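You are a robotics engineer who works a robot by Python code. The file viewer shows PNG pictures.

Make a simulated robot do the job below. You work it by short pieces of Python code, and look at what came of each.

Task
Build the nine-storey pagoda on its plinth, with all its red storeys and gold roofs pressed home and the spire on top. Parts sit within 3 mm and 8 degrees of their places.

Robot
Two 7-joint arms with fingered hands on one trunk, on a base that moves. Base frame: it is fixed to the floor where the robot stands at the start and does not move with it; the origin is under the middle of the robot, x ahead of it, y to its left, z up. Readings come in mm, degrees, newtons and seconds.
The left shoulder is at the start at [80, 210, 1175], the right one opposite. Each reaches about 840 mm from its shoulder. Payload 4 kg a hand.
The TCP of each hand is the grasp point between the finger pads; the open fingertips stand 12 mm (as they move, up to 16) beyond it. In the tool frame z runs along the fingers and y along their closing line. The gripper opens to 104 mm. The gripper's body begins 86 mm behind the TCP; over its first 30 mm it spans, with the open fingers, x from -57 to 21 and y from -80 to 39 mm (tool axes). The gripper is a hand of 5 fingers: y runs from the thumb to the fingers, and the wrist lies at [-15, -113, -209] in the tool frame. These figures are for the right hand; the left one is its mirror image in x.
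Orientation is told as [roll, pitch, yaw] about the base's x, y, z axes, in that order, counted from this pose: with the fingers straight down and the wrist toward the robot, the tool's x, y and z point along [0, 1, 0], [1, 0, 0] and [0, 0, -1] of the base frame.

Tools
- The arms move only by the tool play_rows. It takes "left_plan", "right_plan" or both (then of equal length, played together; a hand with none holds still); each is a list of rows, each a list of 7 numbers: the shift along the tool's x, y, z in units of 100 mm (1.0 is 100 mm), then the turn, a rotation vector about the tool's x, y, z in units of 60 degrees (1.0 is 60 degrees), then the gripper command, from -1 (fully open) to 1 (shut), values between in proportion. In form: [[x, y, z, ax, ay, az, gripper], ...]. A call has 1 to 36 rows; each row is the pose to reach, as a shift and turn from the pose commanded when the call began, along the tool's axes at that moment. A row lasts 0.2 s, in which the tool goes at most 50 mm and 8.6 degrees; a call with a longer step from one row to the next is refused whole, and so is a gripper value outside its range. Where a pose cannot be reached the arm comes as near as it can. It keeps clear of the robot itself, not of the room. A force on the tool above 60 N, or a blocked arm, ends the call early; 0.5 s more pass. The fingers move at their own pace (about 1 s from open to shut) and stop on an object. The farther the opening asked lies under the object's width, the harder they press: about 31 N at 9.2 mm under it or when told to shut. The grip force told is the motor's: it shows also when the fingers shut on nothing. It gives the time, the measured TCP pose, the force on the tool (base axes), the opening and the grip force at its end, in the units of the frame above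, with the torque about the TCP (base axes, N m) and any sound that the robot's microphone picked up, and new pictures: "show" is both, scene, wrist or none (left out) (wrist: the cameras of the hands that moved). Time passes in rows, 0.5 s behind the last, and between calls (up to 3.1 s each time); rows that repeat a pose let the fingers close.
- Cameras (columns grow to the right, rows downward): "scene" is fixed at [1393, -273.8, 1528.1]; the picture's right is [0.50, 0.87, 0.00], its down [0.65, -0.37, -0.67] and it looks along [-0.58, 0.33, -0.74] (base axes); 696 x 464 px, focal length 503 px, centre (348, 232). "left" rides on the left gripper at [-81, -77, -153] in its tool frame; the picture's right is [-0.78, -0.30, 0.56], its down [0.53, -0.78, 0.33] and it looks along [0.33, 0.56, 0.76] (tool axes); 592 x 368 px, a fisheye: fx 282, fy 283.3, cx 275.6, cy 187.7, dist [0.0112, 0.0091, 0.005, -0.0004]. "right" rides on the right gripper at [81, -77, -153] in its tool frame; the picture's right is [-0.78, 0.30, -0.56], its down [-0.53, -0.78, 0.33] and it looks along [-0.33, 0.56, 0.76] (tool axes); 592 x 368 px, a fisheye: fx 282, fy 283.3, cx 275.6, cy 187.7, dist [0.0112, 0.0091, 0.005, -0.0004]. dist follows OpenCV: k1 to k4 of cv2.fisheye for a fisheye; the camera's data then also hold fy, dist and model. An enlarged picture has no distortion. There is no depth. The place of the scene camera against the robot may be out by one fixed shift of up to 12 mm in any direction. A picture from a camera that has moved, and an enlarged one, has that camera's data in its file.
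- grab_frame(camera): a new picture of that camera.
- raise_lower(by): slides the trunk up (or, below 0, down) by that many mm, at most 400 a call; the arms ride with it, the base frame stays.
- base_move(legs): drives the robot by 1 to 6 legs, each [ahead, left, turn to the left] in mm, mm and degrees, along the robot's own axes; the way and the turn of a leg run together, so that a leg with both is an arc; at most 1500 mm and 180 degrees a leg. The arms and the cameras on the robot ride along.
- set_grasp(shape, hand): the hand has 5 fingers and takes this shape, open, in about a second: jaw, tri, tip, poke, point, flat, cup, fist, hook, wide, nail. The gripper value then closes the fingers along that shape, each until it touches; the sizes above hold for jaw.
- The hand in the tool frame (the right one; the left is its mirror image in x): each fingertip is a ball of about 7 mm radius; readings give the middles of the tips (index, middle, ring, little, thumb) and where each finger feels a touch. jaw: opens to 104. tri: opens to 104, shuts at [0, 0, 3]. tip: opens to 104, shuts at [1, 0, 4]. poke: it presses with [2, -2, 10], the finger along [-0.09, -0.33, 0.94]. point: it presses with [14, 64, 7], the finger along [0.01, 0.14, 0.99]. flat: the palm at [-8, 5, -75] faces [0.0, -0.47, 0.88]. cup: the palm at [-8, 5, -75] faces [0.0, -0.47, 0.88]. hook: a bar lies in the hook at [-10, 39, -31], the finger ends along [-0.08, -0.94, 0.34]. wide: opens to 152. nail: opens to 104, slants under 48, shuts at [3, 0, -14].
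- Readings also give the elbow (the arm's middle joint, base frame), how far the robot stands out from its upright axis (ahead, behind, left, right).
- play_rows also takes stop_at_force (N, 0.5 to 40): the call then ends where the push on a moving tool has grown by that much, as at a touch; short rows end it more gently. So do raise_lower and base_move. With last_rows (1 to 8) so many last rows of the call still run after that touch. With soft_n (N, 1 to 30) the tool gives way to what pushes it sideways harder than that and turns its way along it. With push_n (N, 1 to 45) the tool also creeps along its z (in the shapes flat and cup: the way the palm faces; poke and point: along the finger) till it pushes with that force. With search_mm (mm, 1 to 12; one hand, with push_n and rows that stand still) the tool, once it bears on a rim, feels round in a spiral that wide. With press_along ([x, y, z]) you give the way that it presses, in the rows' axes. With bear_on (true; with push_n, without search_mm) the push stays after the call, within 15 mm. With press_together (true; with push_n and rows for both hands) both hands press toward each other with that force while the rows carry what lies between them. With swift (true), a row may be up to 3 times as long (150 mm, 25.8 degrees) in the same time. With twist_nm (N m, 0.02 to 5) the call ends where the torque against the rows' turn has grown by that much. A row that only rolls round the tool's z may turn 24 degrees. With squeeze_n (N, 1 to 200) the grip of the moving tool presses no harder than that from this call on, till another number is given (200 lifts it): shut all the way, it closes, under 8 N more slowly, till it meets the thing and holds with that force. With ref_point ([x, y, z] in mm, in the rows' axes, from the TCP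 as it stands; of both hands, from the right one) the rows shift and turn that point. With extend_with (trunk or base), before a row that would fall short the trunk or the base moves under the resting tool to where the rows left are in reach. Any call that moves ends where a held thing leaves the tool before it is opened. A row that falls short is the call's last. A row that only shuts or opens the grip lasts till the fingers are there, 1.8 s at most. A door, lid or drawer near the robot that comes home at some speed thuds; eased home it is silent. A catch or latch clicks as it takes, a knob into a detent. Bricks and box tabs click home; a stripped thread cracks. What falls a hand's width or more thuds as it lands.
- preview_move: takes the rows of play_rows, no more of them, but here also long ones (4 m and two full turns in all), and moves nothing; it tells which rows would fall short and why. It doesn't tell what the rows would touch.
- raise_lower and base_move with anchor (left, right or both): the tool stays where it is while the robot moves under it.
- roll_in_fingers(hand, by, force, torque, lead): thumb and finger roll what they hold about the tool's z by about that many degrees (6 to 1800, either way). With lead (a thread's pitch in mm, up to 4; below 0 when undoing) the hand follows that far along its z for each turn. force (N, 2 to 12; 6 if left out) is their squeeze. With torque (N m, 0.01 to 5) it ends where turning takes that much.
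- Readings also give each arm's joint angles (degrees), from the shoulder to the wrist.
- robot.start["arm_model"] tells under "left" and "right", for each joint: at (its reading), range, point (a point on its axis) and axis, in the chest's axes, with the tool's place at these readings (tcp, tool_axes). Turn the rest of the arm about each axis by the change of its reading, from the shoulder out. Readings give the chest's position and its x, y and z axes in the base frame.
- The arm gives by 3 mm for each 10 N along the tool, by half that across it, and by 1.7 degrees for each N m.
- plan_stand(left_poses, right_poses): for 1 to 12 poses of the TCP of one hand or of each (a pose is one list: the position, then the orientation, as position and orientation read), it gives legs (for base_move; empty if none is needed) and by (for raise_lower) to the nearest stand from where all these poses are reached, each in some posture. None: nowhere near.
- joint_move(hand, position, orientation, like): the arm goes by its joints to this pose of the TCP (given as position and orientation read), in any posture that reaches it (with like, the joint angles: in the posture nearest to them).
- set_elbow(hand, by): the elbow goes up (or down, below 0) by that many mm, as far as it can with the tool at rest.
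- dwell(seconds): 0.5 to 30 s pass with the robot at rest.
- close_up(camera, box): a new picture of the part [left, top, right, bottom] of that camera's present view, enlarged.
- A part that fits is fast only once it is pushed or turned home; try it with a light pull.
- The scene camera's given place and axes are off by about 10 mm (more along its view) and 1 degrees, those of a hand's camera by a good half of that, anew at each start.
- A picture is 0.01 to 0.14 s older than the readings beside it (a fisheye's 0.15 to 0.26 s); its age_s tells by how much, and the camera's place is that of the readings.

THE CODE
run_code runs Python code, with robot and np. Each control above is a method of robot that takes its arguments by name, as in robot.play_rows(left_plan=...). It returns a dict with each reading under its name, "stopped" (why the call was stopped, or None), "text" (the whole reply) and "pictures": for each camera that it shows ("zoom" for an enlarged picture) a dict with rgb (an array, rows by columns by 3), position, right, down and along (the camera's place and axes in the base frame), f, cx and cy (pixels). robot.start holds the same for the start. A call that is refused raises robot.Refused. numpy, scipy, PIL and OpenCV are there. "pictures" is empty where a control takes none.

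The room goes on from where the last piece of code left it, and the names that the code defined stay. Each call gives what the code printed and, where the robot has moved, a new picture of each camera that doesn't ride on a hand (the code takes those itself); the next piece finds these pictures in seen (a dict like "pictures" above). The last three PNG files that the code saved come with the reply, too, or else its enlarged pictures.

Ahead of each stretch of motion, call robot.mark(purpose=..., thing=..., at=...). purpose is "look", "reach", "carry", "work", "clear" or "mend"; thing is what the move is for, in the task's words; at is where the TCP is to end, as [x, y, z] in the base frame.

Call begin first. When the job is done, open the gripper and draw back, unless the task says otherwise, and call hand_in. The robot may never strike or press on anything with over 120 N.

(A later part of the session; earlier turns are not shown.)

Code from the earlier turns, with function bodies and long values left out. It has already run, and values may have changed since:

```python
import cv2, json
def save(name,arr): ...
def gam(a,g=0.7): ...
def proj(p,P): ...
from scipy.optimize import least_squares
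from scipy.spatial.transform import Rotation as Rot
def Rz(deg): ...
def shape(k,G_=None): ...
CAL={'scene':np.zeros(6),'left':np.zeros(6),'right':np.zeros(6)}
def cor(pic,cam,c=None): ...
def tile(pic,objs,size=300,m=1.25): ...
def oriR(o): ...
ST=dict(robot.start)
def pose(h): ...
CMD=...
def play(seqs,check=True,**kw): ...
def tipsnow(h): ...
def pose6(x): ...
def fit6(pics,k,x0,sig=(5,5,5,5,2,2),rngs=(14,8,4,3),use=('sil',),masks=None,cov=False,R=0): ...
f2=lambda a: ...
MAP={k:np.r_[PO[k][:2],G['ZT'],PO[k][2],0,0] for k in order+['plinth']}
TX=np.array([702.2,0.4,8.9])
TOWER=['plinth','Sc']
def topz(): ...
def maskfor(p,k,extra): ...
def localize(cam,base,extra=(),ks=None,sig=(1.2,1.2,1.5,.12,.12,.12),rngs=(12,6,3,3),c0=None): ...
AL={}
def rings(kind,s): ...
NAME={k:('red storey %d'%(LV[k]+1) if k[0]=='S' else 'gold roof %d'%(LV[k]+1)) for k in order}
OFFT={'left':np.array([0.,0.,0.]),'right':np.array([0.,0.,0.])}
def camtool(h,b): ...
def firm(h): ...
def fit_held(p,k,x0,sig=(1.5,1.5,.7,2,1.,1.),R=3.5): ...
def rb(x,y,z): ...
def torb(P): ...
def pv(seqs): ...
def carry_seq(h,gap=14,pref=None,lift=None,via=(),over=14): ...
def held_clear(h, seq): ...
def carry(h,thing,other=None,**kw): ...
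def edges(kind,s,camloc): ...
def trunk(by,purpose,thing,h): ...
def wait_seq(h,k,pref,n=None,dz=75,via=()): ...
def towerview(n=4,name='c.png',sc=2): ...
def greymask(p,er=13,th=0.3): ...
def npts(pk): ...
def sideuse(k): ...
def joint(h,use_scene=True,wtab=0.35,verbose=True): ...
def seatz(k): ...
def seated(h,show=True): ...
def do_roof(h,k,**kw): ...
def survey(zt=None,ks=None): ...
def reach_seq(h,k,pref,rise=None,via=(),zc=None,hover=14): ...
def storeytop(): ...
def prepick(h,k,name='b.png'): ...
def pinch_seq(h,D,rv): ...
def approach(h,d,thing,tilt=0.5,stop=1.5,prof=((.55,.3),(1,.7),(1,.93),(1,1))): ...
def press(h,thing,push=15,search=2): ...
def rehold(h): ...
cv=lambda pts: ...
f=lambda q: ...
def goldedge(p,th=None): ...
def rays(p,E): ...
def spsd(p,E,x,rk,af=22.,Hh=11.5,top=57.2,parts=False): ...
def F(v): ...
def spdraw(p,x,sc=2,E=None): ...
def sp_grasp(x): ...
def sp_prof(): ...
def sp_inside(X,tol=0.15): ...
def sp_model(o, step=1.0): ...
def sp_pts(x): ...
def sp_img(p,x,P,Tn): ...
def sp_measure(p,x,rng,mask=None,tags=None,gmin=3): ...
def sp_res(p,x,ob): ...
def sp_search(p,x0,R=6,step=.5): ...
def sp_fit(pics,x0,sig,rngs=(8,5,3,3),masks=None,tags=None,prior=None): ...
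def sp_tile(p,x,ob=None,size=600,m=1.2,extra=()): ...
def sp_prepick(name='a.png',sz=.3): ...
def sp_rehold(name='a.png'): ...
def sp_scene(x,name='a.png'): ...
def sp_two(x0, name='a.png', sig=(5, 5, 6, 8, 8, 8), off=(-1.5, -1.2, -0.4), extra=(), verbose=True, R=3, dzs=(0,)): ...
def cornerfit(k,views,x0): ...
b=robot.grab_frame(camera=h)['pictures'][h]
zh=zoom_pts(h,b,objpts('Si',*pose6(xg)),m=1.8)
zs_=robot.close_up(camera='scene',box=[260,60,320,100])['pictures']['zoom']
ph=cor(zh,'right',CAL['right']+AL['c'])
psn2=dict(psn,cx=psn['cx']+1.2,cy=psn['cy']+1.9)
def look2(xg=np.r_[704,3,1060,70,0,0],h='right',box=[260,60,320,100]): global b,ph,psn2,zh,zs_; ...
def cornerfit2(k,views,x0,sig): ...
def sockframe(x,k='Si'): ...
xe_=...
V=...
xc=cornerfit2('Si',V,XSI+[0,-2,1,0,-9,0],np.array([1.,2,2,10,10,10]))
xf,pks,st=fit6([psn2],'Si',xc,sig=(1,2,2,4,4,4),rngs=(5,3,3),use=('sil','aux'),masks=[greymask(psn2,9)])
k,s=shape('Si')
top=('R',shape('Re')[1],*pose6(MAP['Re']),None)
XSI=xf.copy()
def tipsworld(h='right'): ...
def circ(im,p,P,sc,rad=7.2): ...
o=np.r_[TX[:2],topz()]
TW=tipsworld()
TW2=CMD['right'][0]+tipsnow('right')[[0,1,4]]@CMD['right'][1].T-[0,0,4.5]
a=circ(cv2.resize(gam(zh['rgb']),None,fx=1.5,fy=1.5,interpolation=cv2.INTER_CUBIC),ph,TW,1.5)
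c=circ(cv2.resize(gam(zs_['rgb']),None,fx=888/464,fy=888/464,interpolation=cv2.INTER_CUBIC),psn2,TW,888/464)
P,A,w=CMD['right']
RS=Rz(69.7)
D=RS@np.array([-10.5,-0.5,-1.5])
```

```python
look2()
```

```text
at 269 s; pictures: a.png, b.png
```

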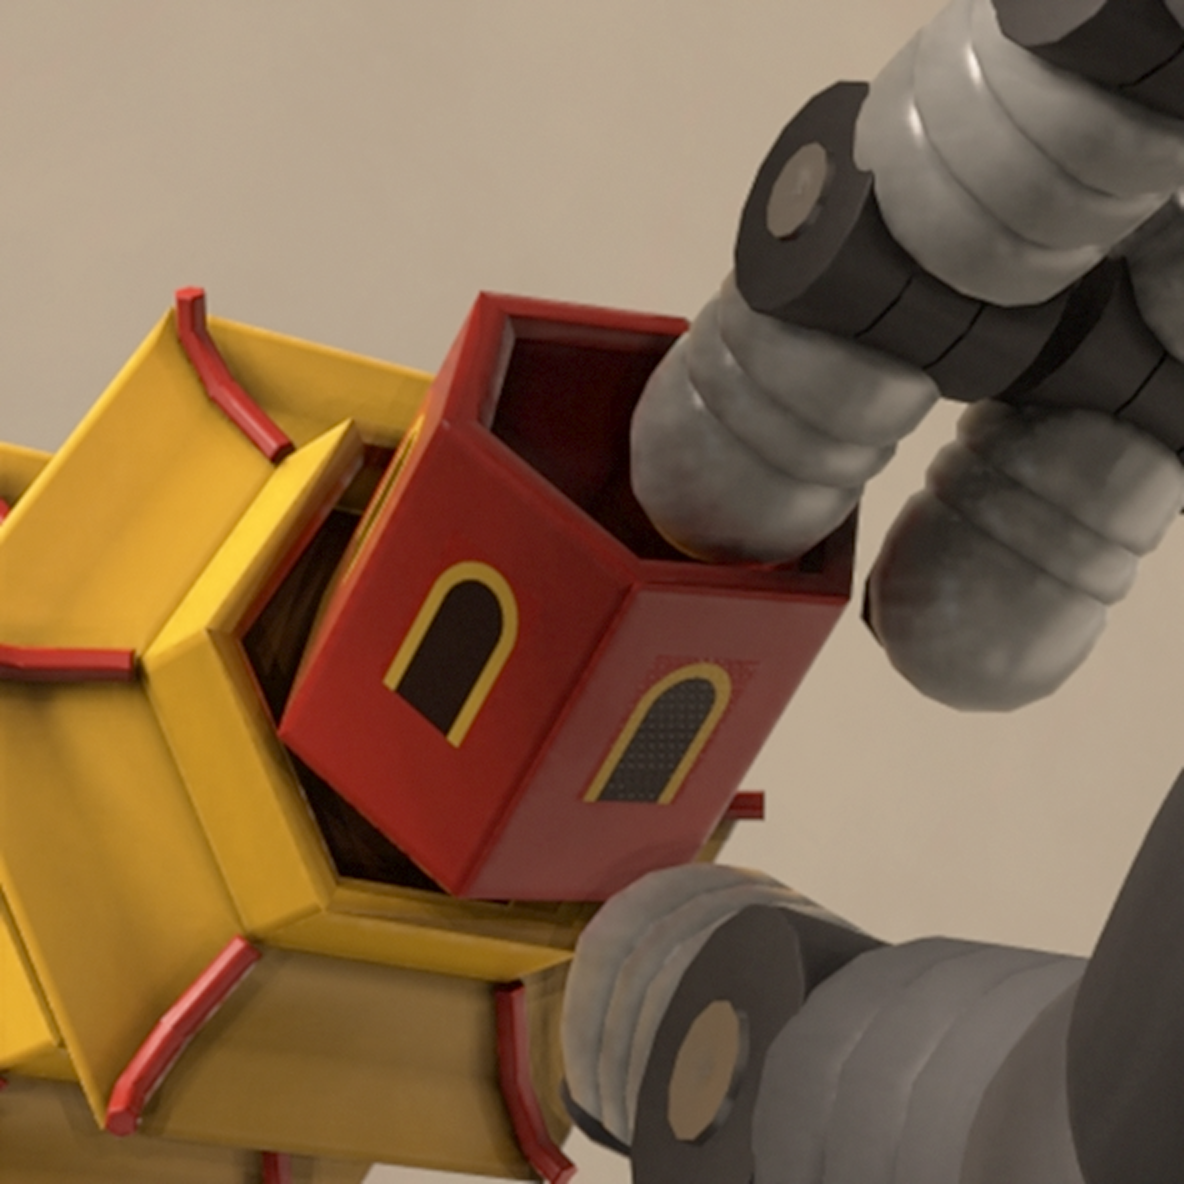

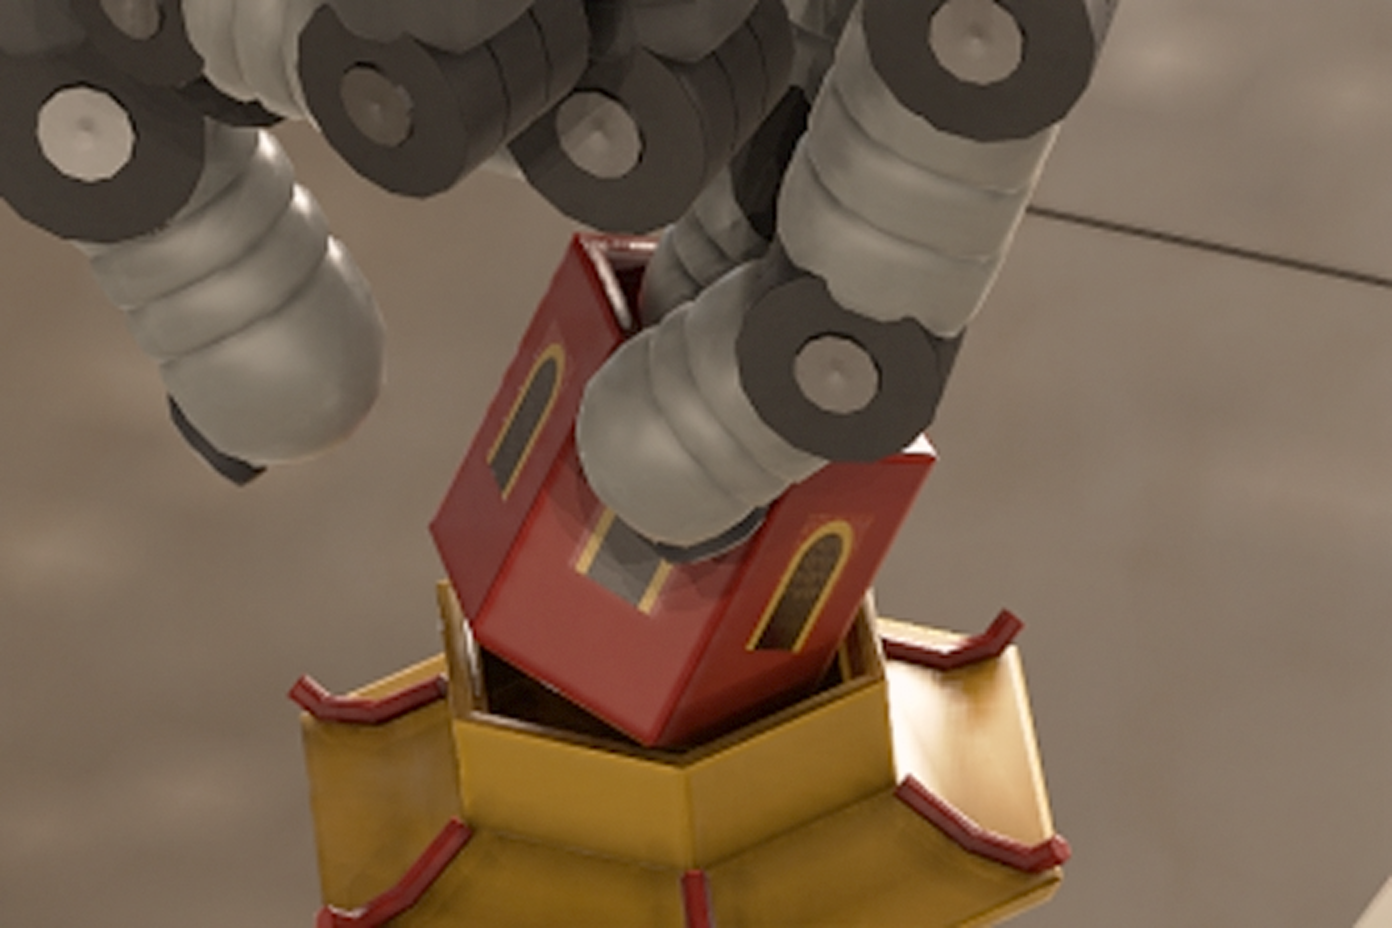

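```python
V=[(ph,2,[('bot',1,(280,738)),('bot',2,(458,895)),('top',0,(482,292)),('top',1,(447,425)),('top',2,(635,587)),('top',3,(852,600)),('top',5,(688,318))]),
   (psn2,2,[('bot',2,(430,528)),('bot',3,(472,632)),('bot',4,(652,745)),('top',5,(935,458)),('top',2,(578,233))])]
xc=cornerfit2('Si',V,XSI+[0,0,0,0,10,0],np.array([5,5,5,20,20,20])); sockframe(xc)
def fit2(xc,rngs=(5,3,3),sig=(2,2,2,4,4,4)):
    xf,pks,st=fit6([ph,psn2],'Si',xc,sig=sig,rngs=rngs,use=('sil','aux'),masks=[greymask(ph),greymask(psn2,9)]); print(f2(xf),st); sockframe(xf)
    k,s=shape('Si'); top=('R',shape('Re')[1],*pose6(MAP['Re']),None); TW=tipsworld(); print('tips',((TW-o)@Rz(69.7)).round(1).tolist())
    q1=dict(ph,rgb=circ(ph['rgb'].copy(),ph,TW,1)); q2=dict(psn2,rgb=circ(psn2['rgb'].copy(),psn2,TW,1))
    save('a.png',np.hstack([tile(q1,[(k,s,*pose6(xf),pks[0]),top],750,m=1.7),tile(q2,[(k,s,*pose6(xf),pks[1]),top],750,m=1.7)])); return xf
XSI=fit2(xc)
```

```text
[703.04, -4.22, 1059.77, 77.48, -30.12, 5.86] [0.9, -4.5, 1.5, -1.4, -0.2, -0.7, -1.5, -2.4, 0.8, -0.9, -0.2, 0.2, -1.2, -0.7, -4.6, 0.9, -3.7, 2.1, -2.1, 0.0, -4.2, -0.3, -8.9, 2.2, -0.1, -0.0, 0.0, 0.1, 0.1, -0.1]
tilt 30.7 toward 79.0
bot [[5.8, 7.0, -5.1], [-6.4, 12.9, 1.5], [-16.4, 4.0, 8.2], [-14.3, -10.8, 8.4], [-2.2, -16.8, 1.9], [7.9, -7.9, -4.9]]
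top [[18.2, 9.0, 16.1], [6.1, 15.0, 22.7], [-4.0, 6.1, 29.4], [-1.9, -8.8, 29.6], [10.2, -14.8, 23.1], [20.3, -5.9, 16.3]]
com [ 1.9 -0.9 12.2]
[703.39, -4.15, 1059.43, 78.13, -30.51, 5.63] {'n': [112, 76], 'med': [0.68, 1.19], 'sd': [0.13, 0.1, 0.1, 0.47, 0.5, 0.54]}
tilt 31.0 toward 79.5
bot [[5.8, 6.8, -5.5], [-6.3, 12.6, 1.1], [-16.2, 3.6, 7.9], [-14.0, -11.3, 8.1], [-1.8, -17.1, 1.5], [8.1, -8.1, -5.3]]
top [[18.4, 8.9, 15.6], [6.2, 14.8, 22.2], [-3.7, 5.8, 29.0], [-1.5, -9.1, 29.2], [10.7, -14.9, 22.6], [20.6, -5.9, 15.8]]
com [ 2.2 -1.2 11.9]
tips [[4.2, -0.2, 27.1], [-2.1, -18.2, 28.6], [-28.3, 1.5, 27.1]]
at 269 s; pictures: a.png
```

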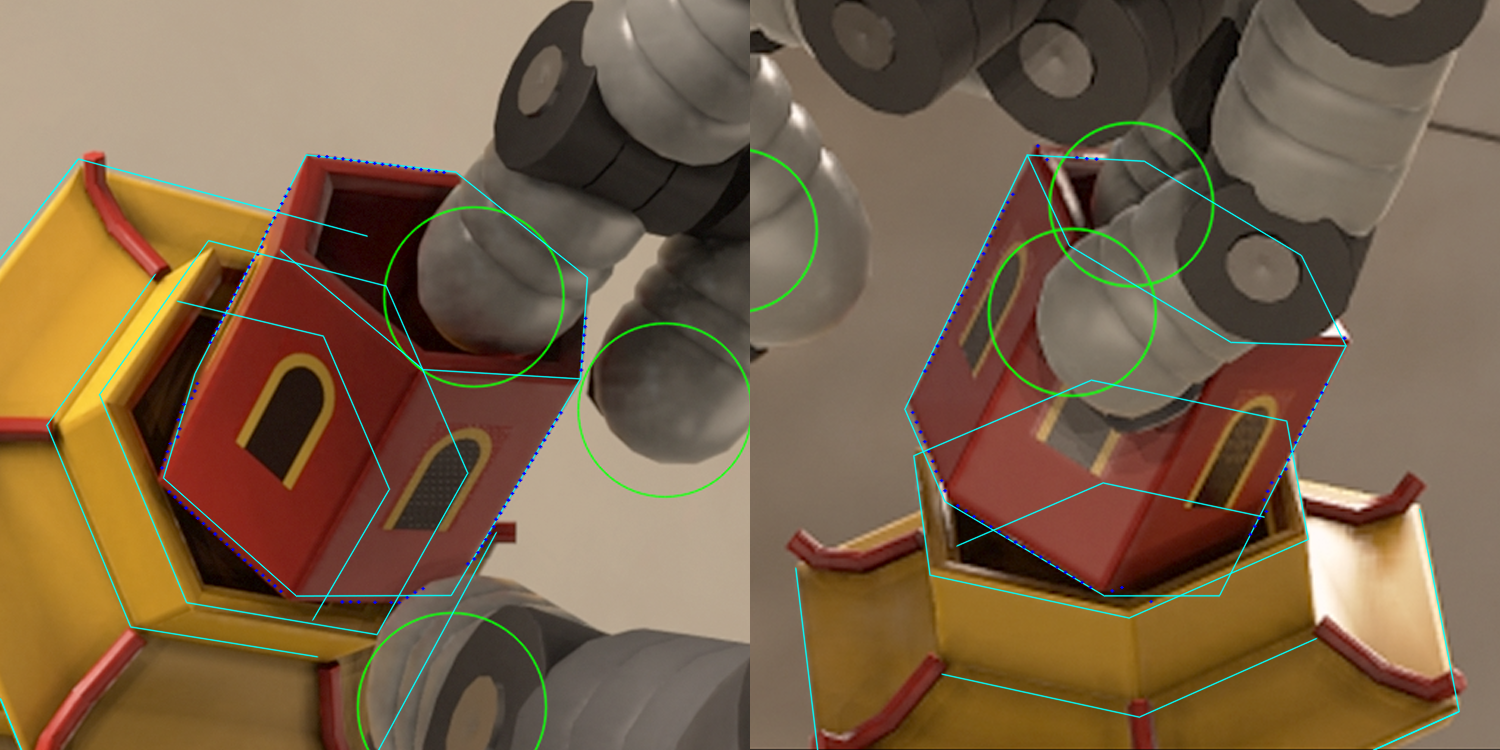

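```python
P,A,w=CMD['right']; D=RS@np.array([-8,-1,1.0])
robot.mark(purpose='mend',thing=NAME['Si'],at=(P+D).tolist())
r=play({'right':[(P+D*f,A,w) for f in (.35,.7,1)]},stop_at_force=2)
```

```text
t 269.8 stopped None []
  right [701.2, -18.8, 1093.3] [-1.4, -3.7, 50.3] cmd [ 701.5  -16.2 1093.9] F [0.5, 0.3, -0.2] T [0.0, 0.01, 0.0] w 16.8 gf 0.0 tips [[9.5, 14.8, 4.7], [-9.6, 14.9, 3.7], [0.3, -16.4, 2.9]] q [-38.7, -13.6, -34.8, 134.6, -43.5, -97.1, 44.0] elb [693.4, -359.4, 1118.5]
  | left_touch: [[-5.6, 6.4, 6.6], [5.6, 6.4, 11.0], -, -, [-2.3, -5.8, 4.4]]
  | right joints allow a turn about the tool's z of: [20.0, -90.0]
at 270 s; pictures: scene
```

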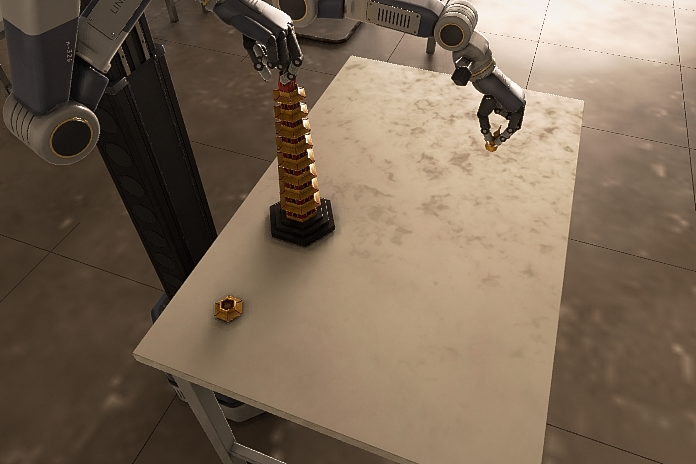

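```python
look2(np.r_[702,-2,1060,70,0,0],box=[257,60,317,100])
```

```text
at 270 s; pictures: a.png, b.png
```

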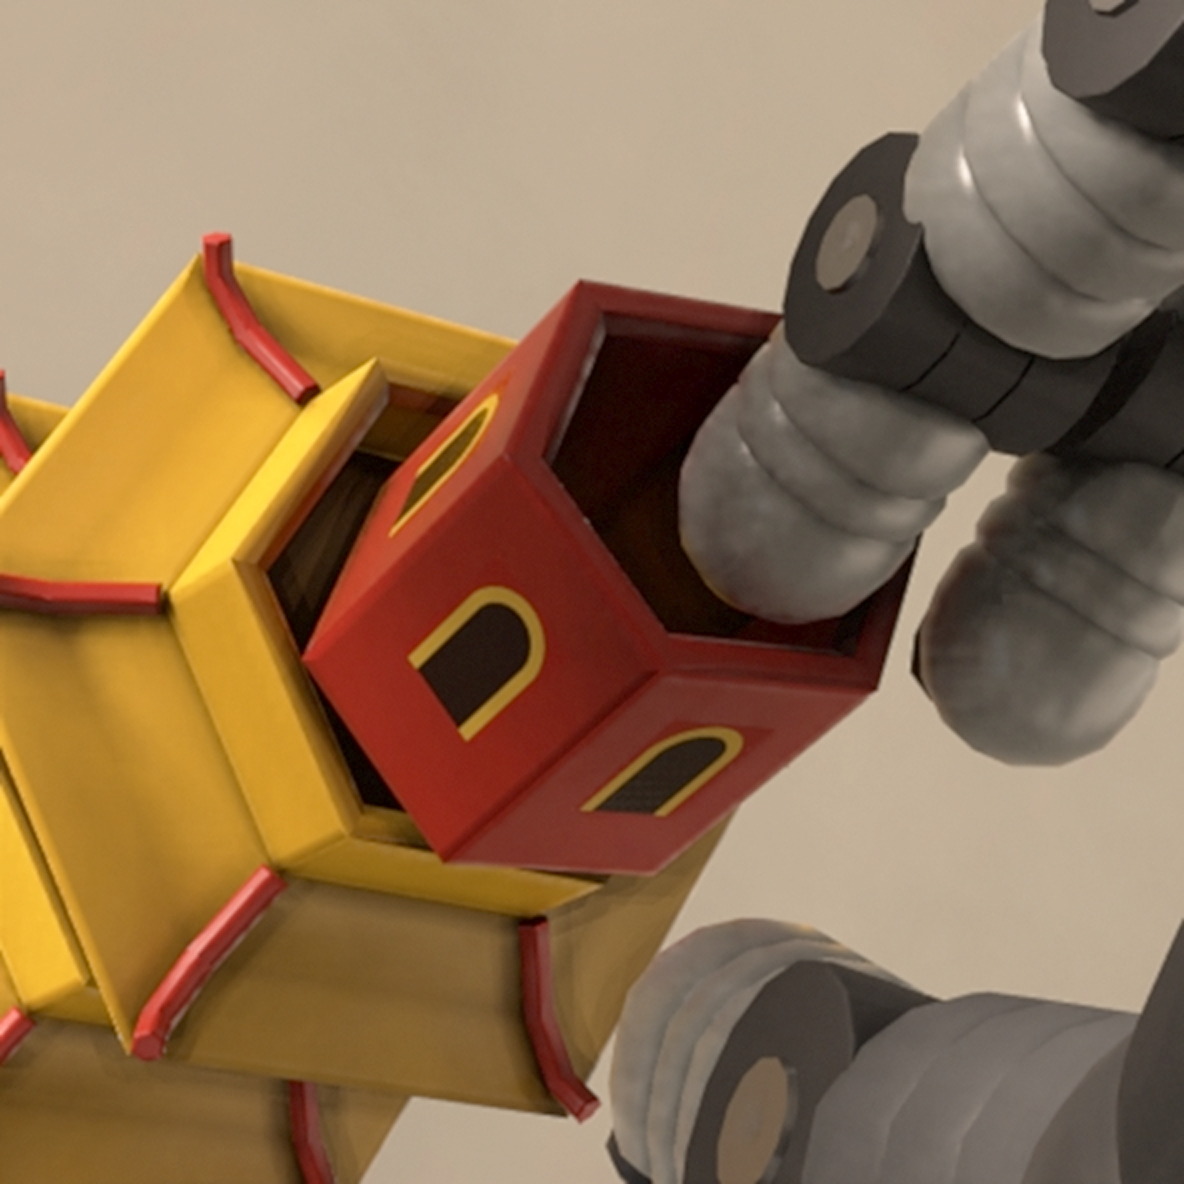

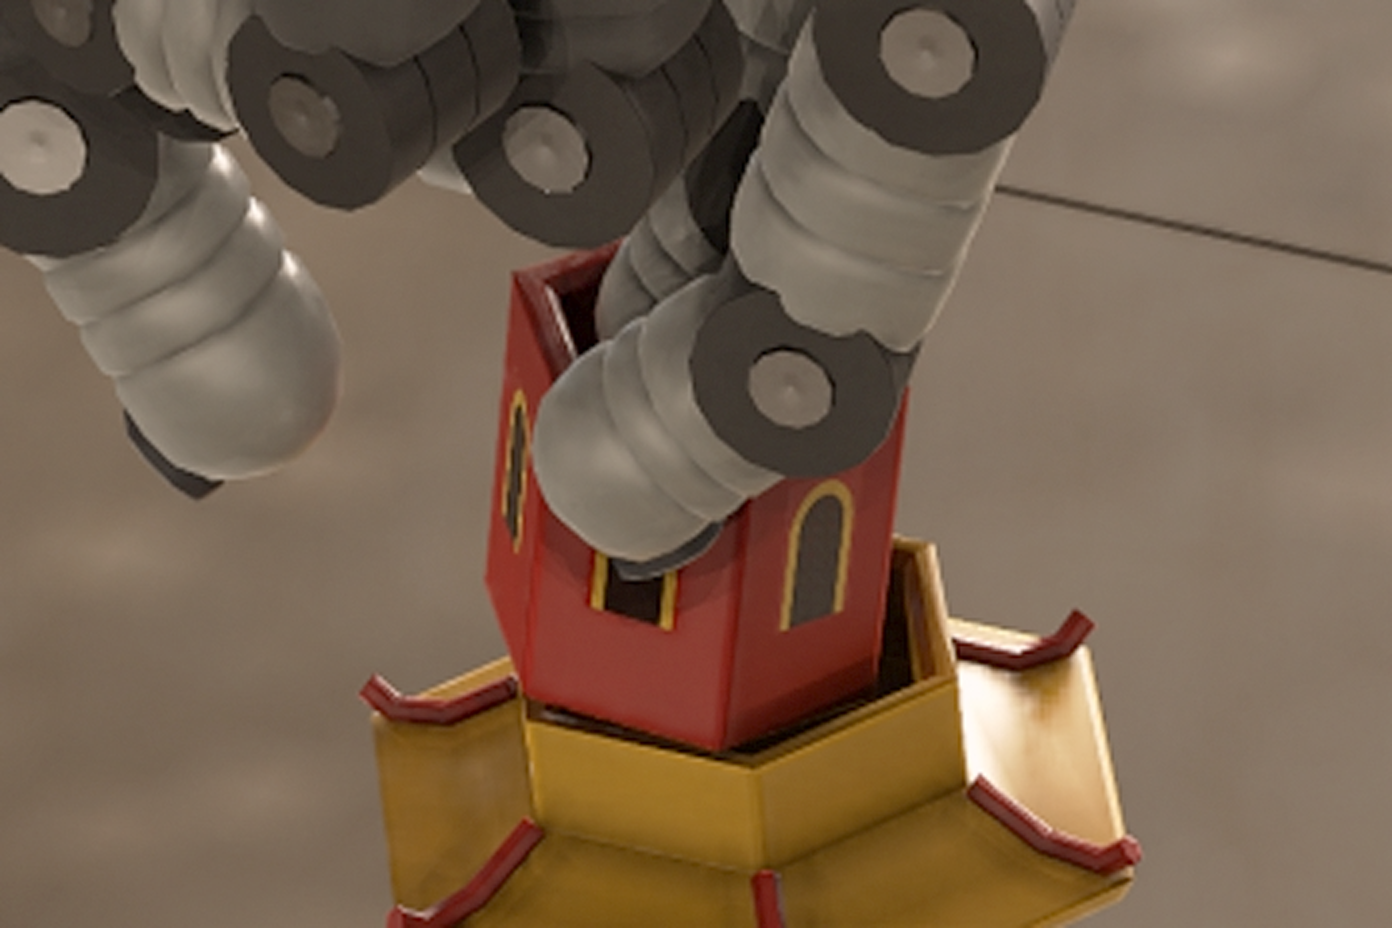

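```python
P,A,w=CMD['right']; Pc,Ac=camtool('right',b); Pc=(Pc+pose('right')[0])/2
Ag=oriR([0,0,62]); S=o+RS@np.array([-5,-2,0]); Ph=S+[0,0,47]-Ag@np.array([4.3,0,0]); D=Ph-Pc; rv=Rot.from_matrix(Ag@Ac.T).as_rotvec(); print(D,np.degrees(rv))
seq=[(P+[0,0,D[2]*fz]+np.r_[D[:2]*fl,0],Rot.from_rotvec(rv*fl).as_matrix()@A,w_) for fl,fz,w_ in ((0,.25,17),(0,.65,17),(.15,1,17),(.6,1,42),(1,1,42),(1,1,42))]
robot.mark(purpose='mend',thing=NAME['Si'],at=Ph.tolist())
r=play({'right':seq})
```

```text
[ 5.  12.3 11.5] [-2.4  3.4 11.7]
t 271.5 stopped None []
  right [706.7, -7.7, 1105.2] [-0.1, -0.4, 61.7] cmd [ 706.5   -3.9 1105.4] F [0.5, 0.1, 0.7] T [0.03, 0.02, 0.02] w 41.1 gf 0.0 tips [[9.2, 28.3, 4.3], [-9.0, 28.6, 4.3], [0.1, -28.9, 2.8]] q [-33.5, -9.6, -28.6, 137.4, -26.9, -96.5, 27.2] elb [689.7, -334.9, 1108.4]
  | left_touch: [[-6.0, 6.5, 5.9], [5.7, 7.4, 10.9], -, -, [-2.4, -6.1, 4.6]]
  | right joints allow a turn about the tool's z of: [20.0, -80.0]
at 271 s; pictures: scene
```

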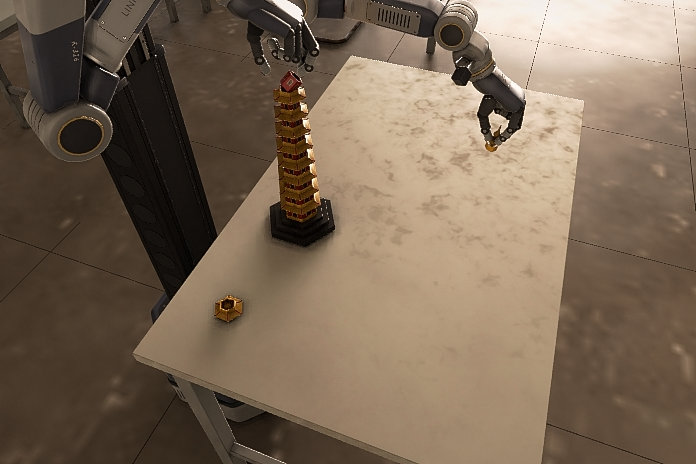

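```python
look2(np.r_[702,-3,1058,78,0,0],box=[257,60,317,100])
```

```text
at 271 s; pictures: a.png, b.png
```

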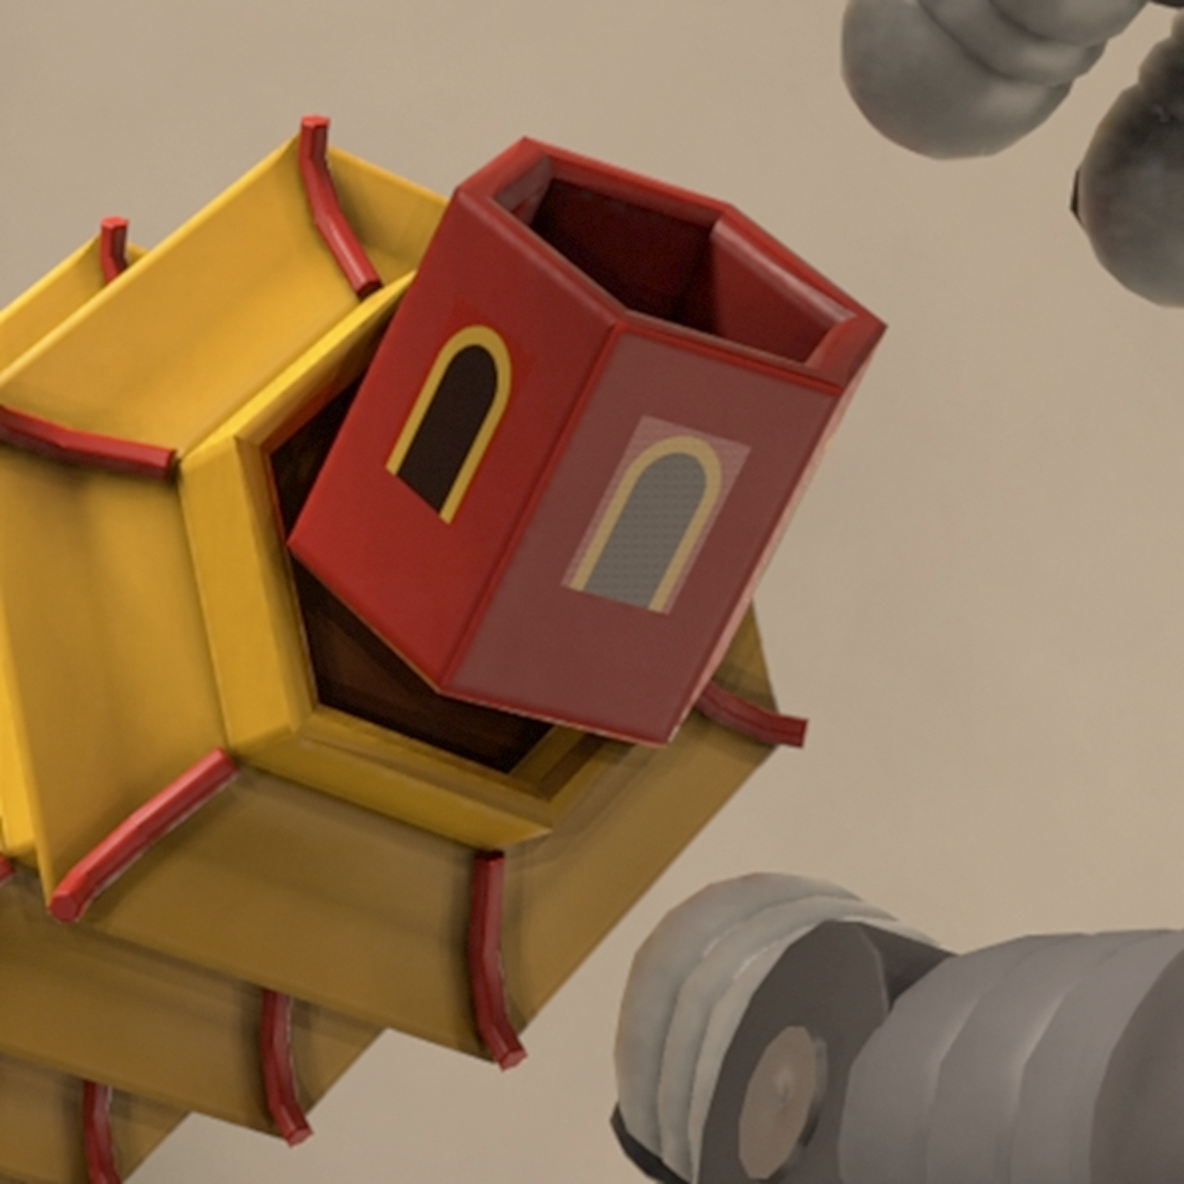

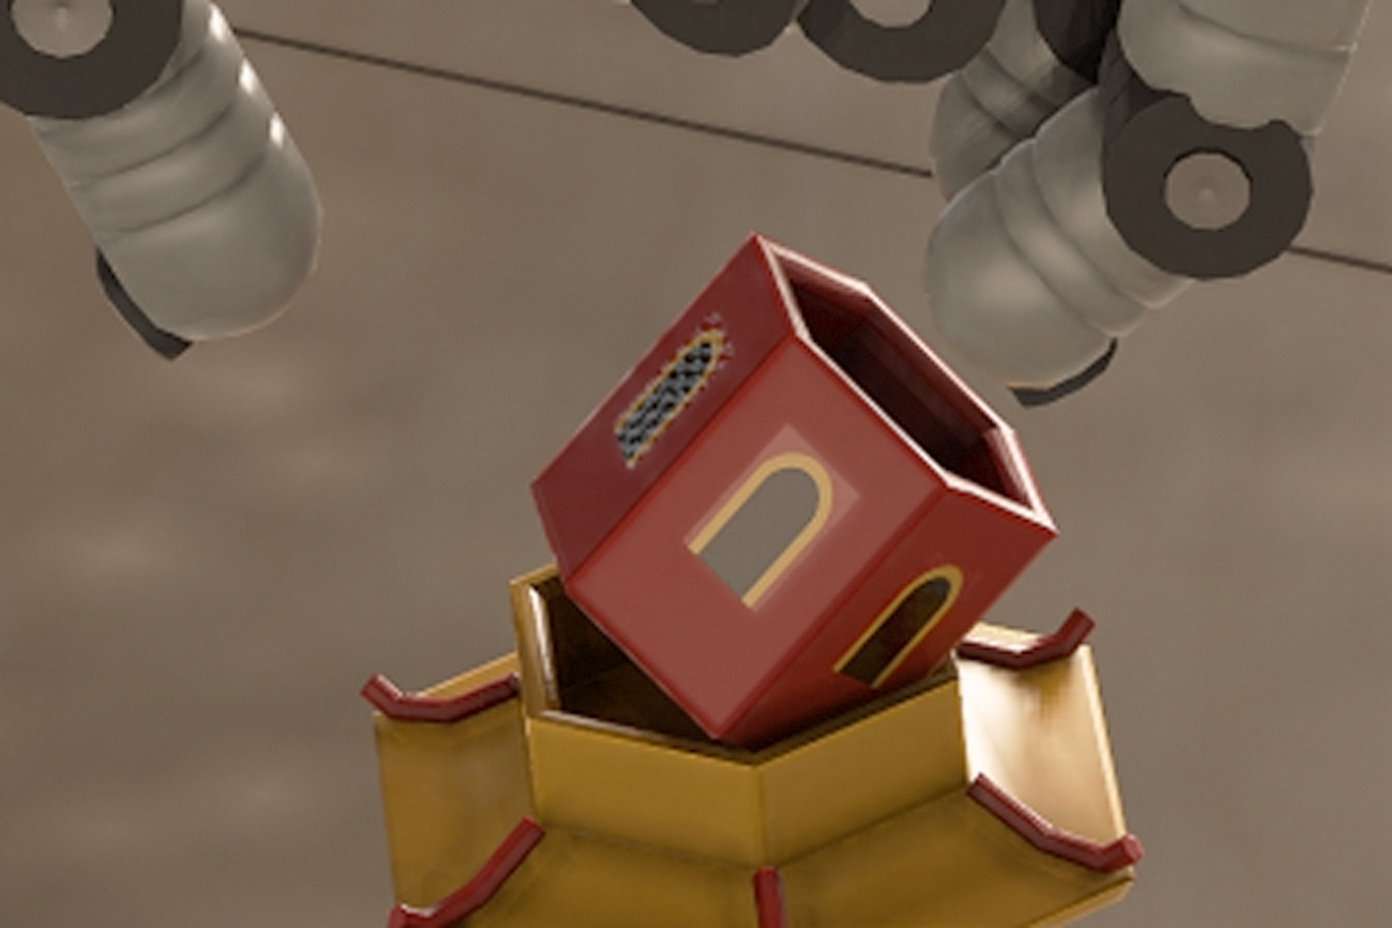

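```python
c,obs,zs=localize('right',b,extra=[('Si',np.r_[703.5,-4,1059.6,75,-44,8])],ks=TOWER[-5:],sig=(1.8,1.8,1.8,.15,.15,.15)); AL['c']=c; ph=cor(zh,'right',CAL['right']+c)
V=[(ph,2,[('bot',1,(288,542)),('bot',2,(440,690)),('bot',3,(668,745)),('top',0,(525,137)),('top',1,(455,192)),('top',2,(618,318)),('top',3,(840,392)),('top',4,(888,326)),('top',5,(725,202))]),
   (psn2,2,[('bot',2,(530,485)),('bot',3,(565,590)),('bot',4,(718,740)),('top',5,(1058,530)),('top',4,(945,485)),('top',3,(803,340)),('top',2,(755,232))])]
xc=cornerfit2('Si',V,np.r_[703.5,-4,1059.6,75,-44,8],np.array([5,5,5,20,20,20])); XSI=fit2(xc)
print(ST['right_joint angles'],[k for k in robot.start['arm_model']['right']], robot.start['arm_model']['right']['range'])
```

```text
cam corr [2.1, 1.44, -0.01, 0.02, -0.02, -0.03] sd [0.53, 0.48, 0.45] [('Ri', 53, 0.3), ('Rb', 57, 0.3), ('Re', 80, 0.2)]
[703.11, -3.47, 1059.8, 75.1, -45.75, 9.74] [0.3, -0.7, 1.1, -2.8, 0.0, -2.3, -2.0, -0.1, -0.4, -1.3, -0.1, 2.5, 1.7, -0.2, -1.3, -0.2, 1.2, 1.0, -0.7, 0.3, 0.6, -0.9, 1.4, -0.5, -2.1, 4.3, -0.5, 2.5, -7.2, -1.8, -3.6, 1.9, -0.1, 0.1, 0.0, 0.0, -0.1, 0.1]
[703.1, -3.29, 1059.22, 77.04, -44.13, 8.73] {'n': [139, 101], 'med': [0.6, 1.27], 'sd': [0.08, 0.06, 0.08, 0.35, 0.31, 0.37]}
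tilt 45.0 toward 78.8
bot [[4.7, 6.8, -8.3], [-5.4, 13.2, 0.8], [-13.5, 4.7, 10.1], [-11.5, -10.2, 10.4], [-1.3, -16.5, 1.4], [6.8, -8.1, -7.9]]
top [[22.0, 9.6, 9.2], [11.8, 16.0, 18.2], [3.7, 7.5, 27.6], [5.7, -7.4, 27.9], [15.9, -13.8, 18.9], [24.0, -5.3, 9.5]]
com [ 5.2 -0.3  9.8]
tips [[21.9, -2.3, 39.4], [19.7, -20.4, 39.5], [-36.0, -3.5, 40.6]]
[-33.5, -9.6, -28.6, 137.4, -26.9, -96.5, 27.2] ['at', 'range', 'point', 'axis', 'slides', 'tcp', 'tool_axes'] [[-107.0, 107.0], [-66.0, 124.0], [-147.0, 147.0], [2.0, 147.0], [-164.0, 164.0], [-115.0, 115.0], [-172.0, 172.0]]
at 271 s; pictures: a.png
```

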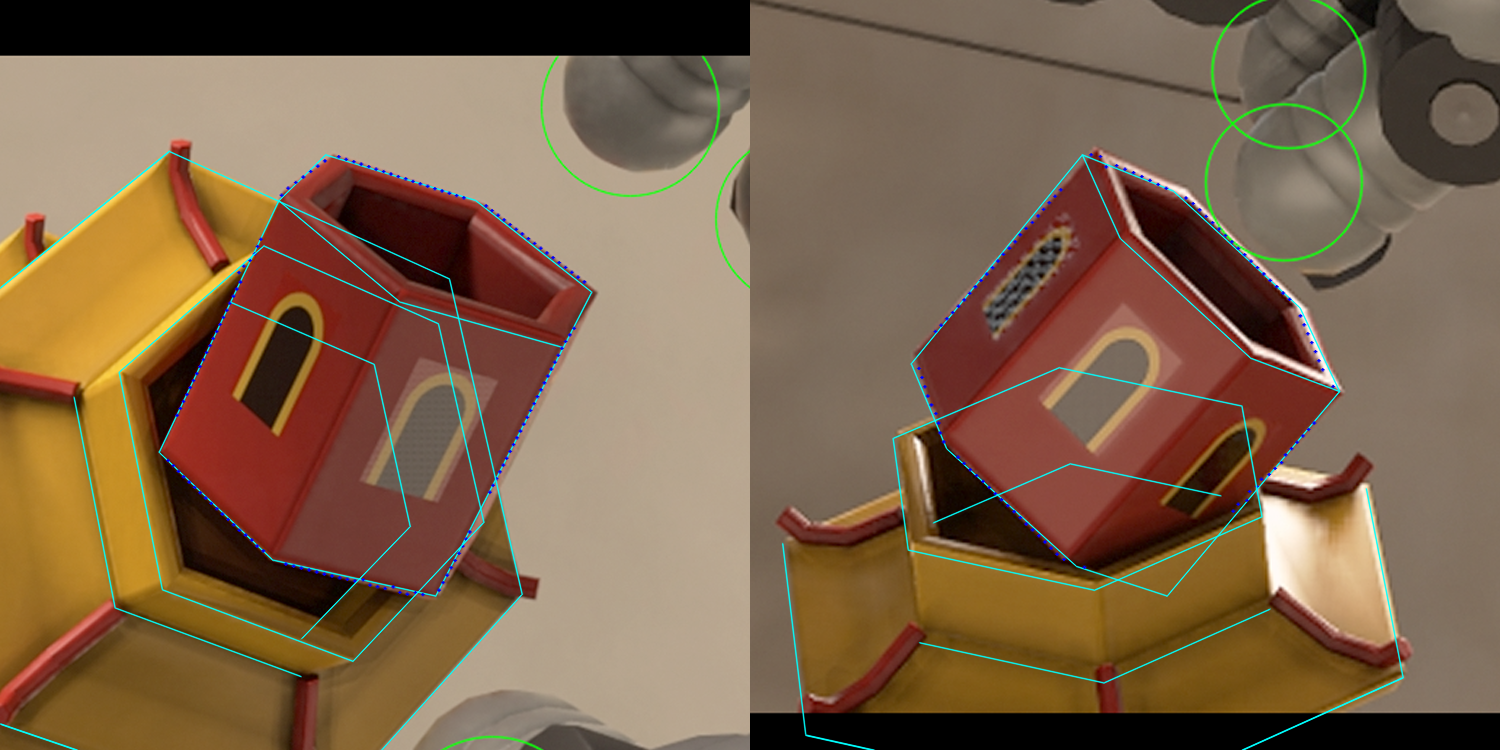

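```python
def tipsworld(h='right'):
    Pc,A=camtool(h,b); Pm=Pc+ph['position']-cor(zh,h)['position']
    tp=np.array([ST[h+'_fingertips'][i] for i in (0,1,4)])+[-.5,1.3,5]; return Pm+tp@A.T
TI=(tipsworld()-o)@RS; print(TI.round(1))
P,A,w=CMD['right']; Ds=np.array([32.5,1.5,4.0])-TI[0]; D=RS@Ds; print(Ds)
seq=[(P+D*[fl,fl,fz],A,42) for fl,fz in ((.45,.15),(.9,.45),(1,.75),(1,.93),(1,1))]
robot.mark(purpose='mend',thing=NAME['Si'],at=(P+D).tolist())
r=play({'right':seq},stop_at_force=2)
```

```text
[[ 24.6  -3.2  38.9]
 [ 22.4 -21.3  39. ]
 [-33.3  -4.4  40.1]]
[  7.9   4.7 -34.9]
t 273.6 stopped None []
  right [704.3, 2.4, 1070.1] [-0.1, -0.4, 61.7] cmd [ 704.8    5.1 1070.5] F [-0.5, -0.2, -0.5] T [0.0, 0.0, -0.01] w 41.1 gf 0.0 tips [[9.2, 28.3, 4.3], [-9.0, 28.6, 4.3], [0.1, -28.9, 2.8]] q [-33.1, -14.4, -26.9, 131.8, -27.0, -86.4, 28.8] elb [682.1, -358.9, 1116.4]
  | left_touch: [[-5.4, 5.5, 5.6], [5.0, 7.2, 11.0], -, -, [-2.0, -5.9, 5.5]]
  | right joints allow a turn about the tool's z of: [30.0, -90.0]
at 274 s; pictures: scene
```

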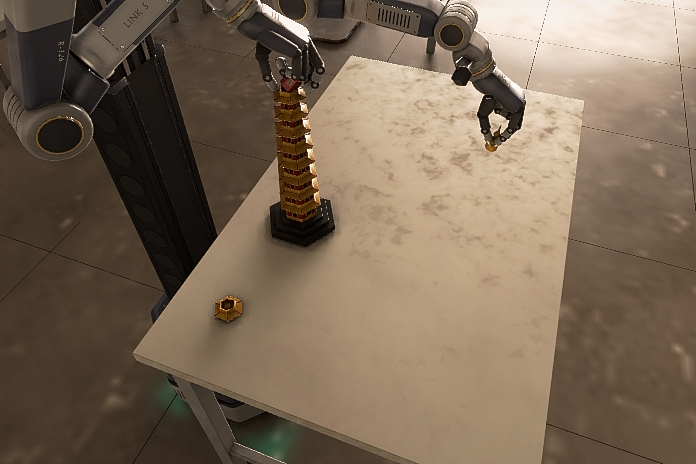

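```python
def look3(xg,box=[257,60,317,100]):
    global ph
    look2(xg,box=box); c,obs,zs=localize('right',b,extra=[('Si',xg)],ks=TOWER[-5:],sig=(1.8,1.8,1.8,.15,.15,.15)); AL['c']=c; ph=cor(zh,'right',CAL['right']+c)
look3(XSI); XSI=fit2(XSI)
```

```text
cam corr [2.62, 0.09, -1.69, 0.02, -0.06, 0.01] sd [0.49, 0.43, 0.41] [('Ri', 52, 0.2), ('Rb', 47, 0.1), ('Re', 55, 0.2)]
[703.35, -3.46, 1059.37, 75.91, -44.21, 8.28] {'n': [142, 57], 'med': [0.53, 1.05], 'sd': [0.13, 0.09, 0.1, 0.73, 0.33, 0.39]}
tilt 45.0 toward 79.4
bot [[4.8, 6.2, -8.3], [-5.3, 12.9, 0.6], [-13.6, 4.7, 10.1], [-11.7, -10.2, 10.7], [-1.6, -16.9, 1.9], [6.7, -8.6, -7.6]]
top [[22.0, 9.2, 9.2], [11.8, 15.9, 18.0], [3.6, 7.6, 27.5], [5.5, -7.2, 28.2], [15.6, -13.9, 19.3], [23.9, -5.7, 9.8]]
com [ 5.1 -0.5  9.9]
tips [[32.6, 2.5, 3.8], [30.4, -15.6, 3.9], [-25.3, 1.3, 5.0]]
at 274 s; pictures: b.png, a.png
```

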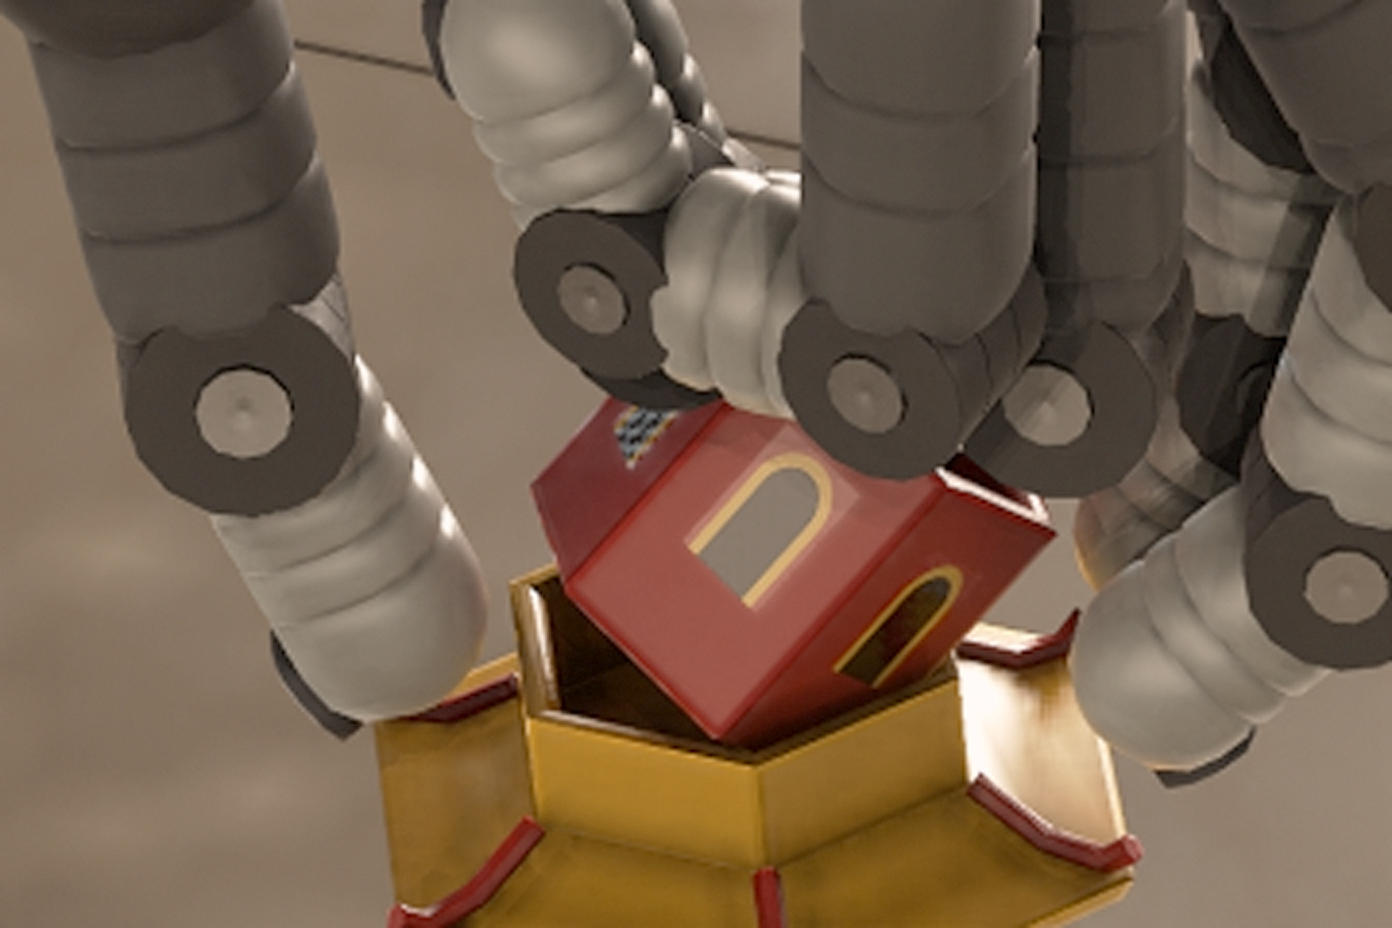

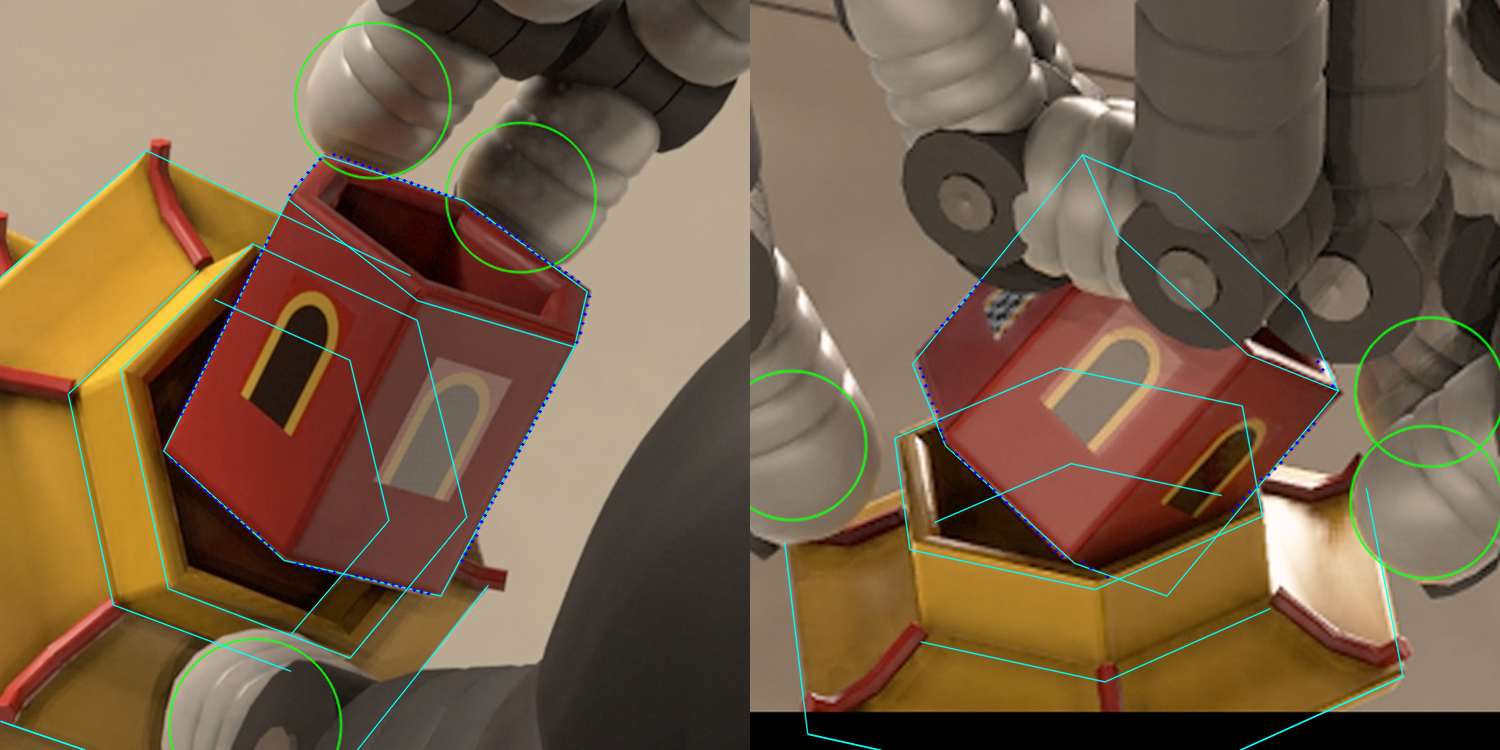

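```python
TI=(tipsworld()-o)@RS; P,A,w=CMD['right']; I0=TI[0]+[-3.0,0.4,0]
path=[(28.5,2.5,3.8),(26.8,2.3,4.5),(24.8,1.9,8.3),(21.5,1.3,12.2),(18.0,0.8,14.8)]
seq=[(P+RS@(np.array(q)-I0),A,35) for q in path]
robot.mark(purpose='mend',thing=NAME['Si'],at=seq[-1][0].tolist())
r=play({'right':seq},stop_at_force=2.5)
```

```text
t 274.9 stopped None []
  right [703.1, -10.0, 1079.9] [-0.1, -0.4, 61.9] cmd [ 702.7   -6.5 1081.5] F [0.7, -0.1, -0.3] T [0.02, -0.01, 0.02] w 35.6 gf 0.0 tips [[7.9, 25.5, 4.4], [-9.4, 24.4, 3.8], [-0.2, -25.9, 3.0]] q [-33.7, -15.6, -27.7, 135.0, -28.3, -88.5, 28.6] elb [682.4, -366.6, 1121.0]
  | left_touch: [[-5.9, 6.6, 5.4], [4.2, 7.2, 10.9], -, -, [-2.3, -5.9, 4.9]]
  | right_touch: [[8.1, 17.7, 3.3], -, -, -, -]
  | right joints allow a turn about the tool's z of: [30.0, -90.0]
at 275 s; pictures: scene
```

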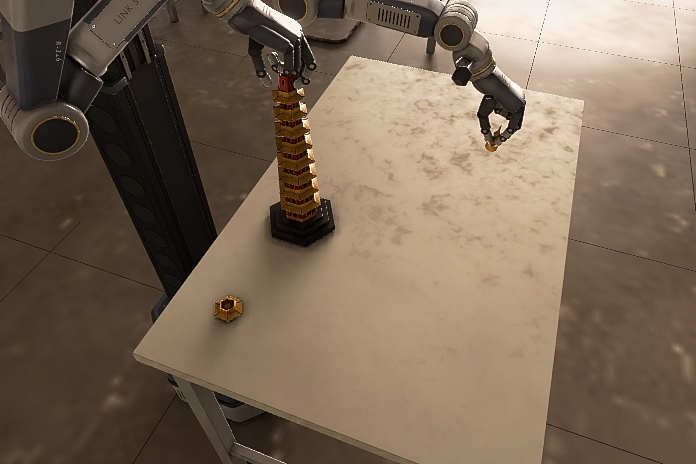

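```python
xg=np.r_[702.8,-4,1058.8,77,-7,1.5]; look3(xg)
```

```text
cam corr [1.32, -1.77, 1.76, 0.04, -0.03, 0.04] sd [0.54, 0.5, 0.43] [('Ri', 57, 1.2), ('Rb', 71, 0.5), ('Re', 72, 0.6)]
at 275 s; pictures: a.png, b.png
```

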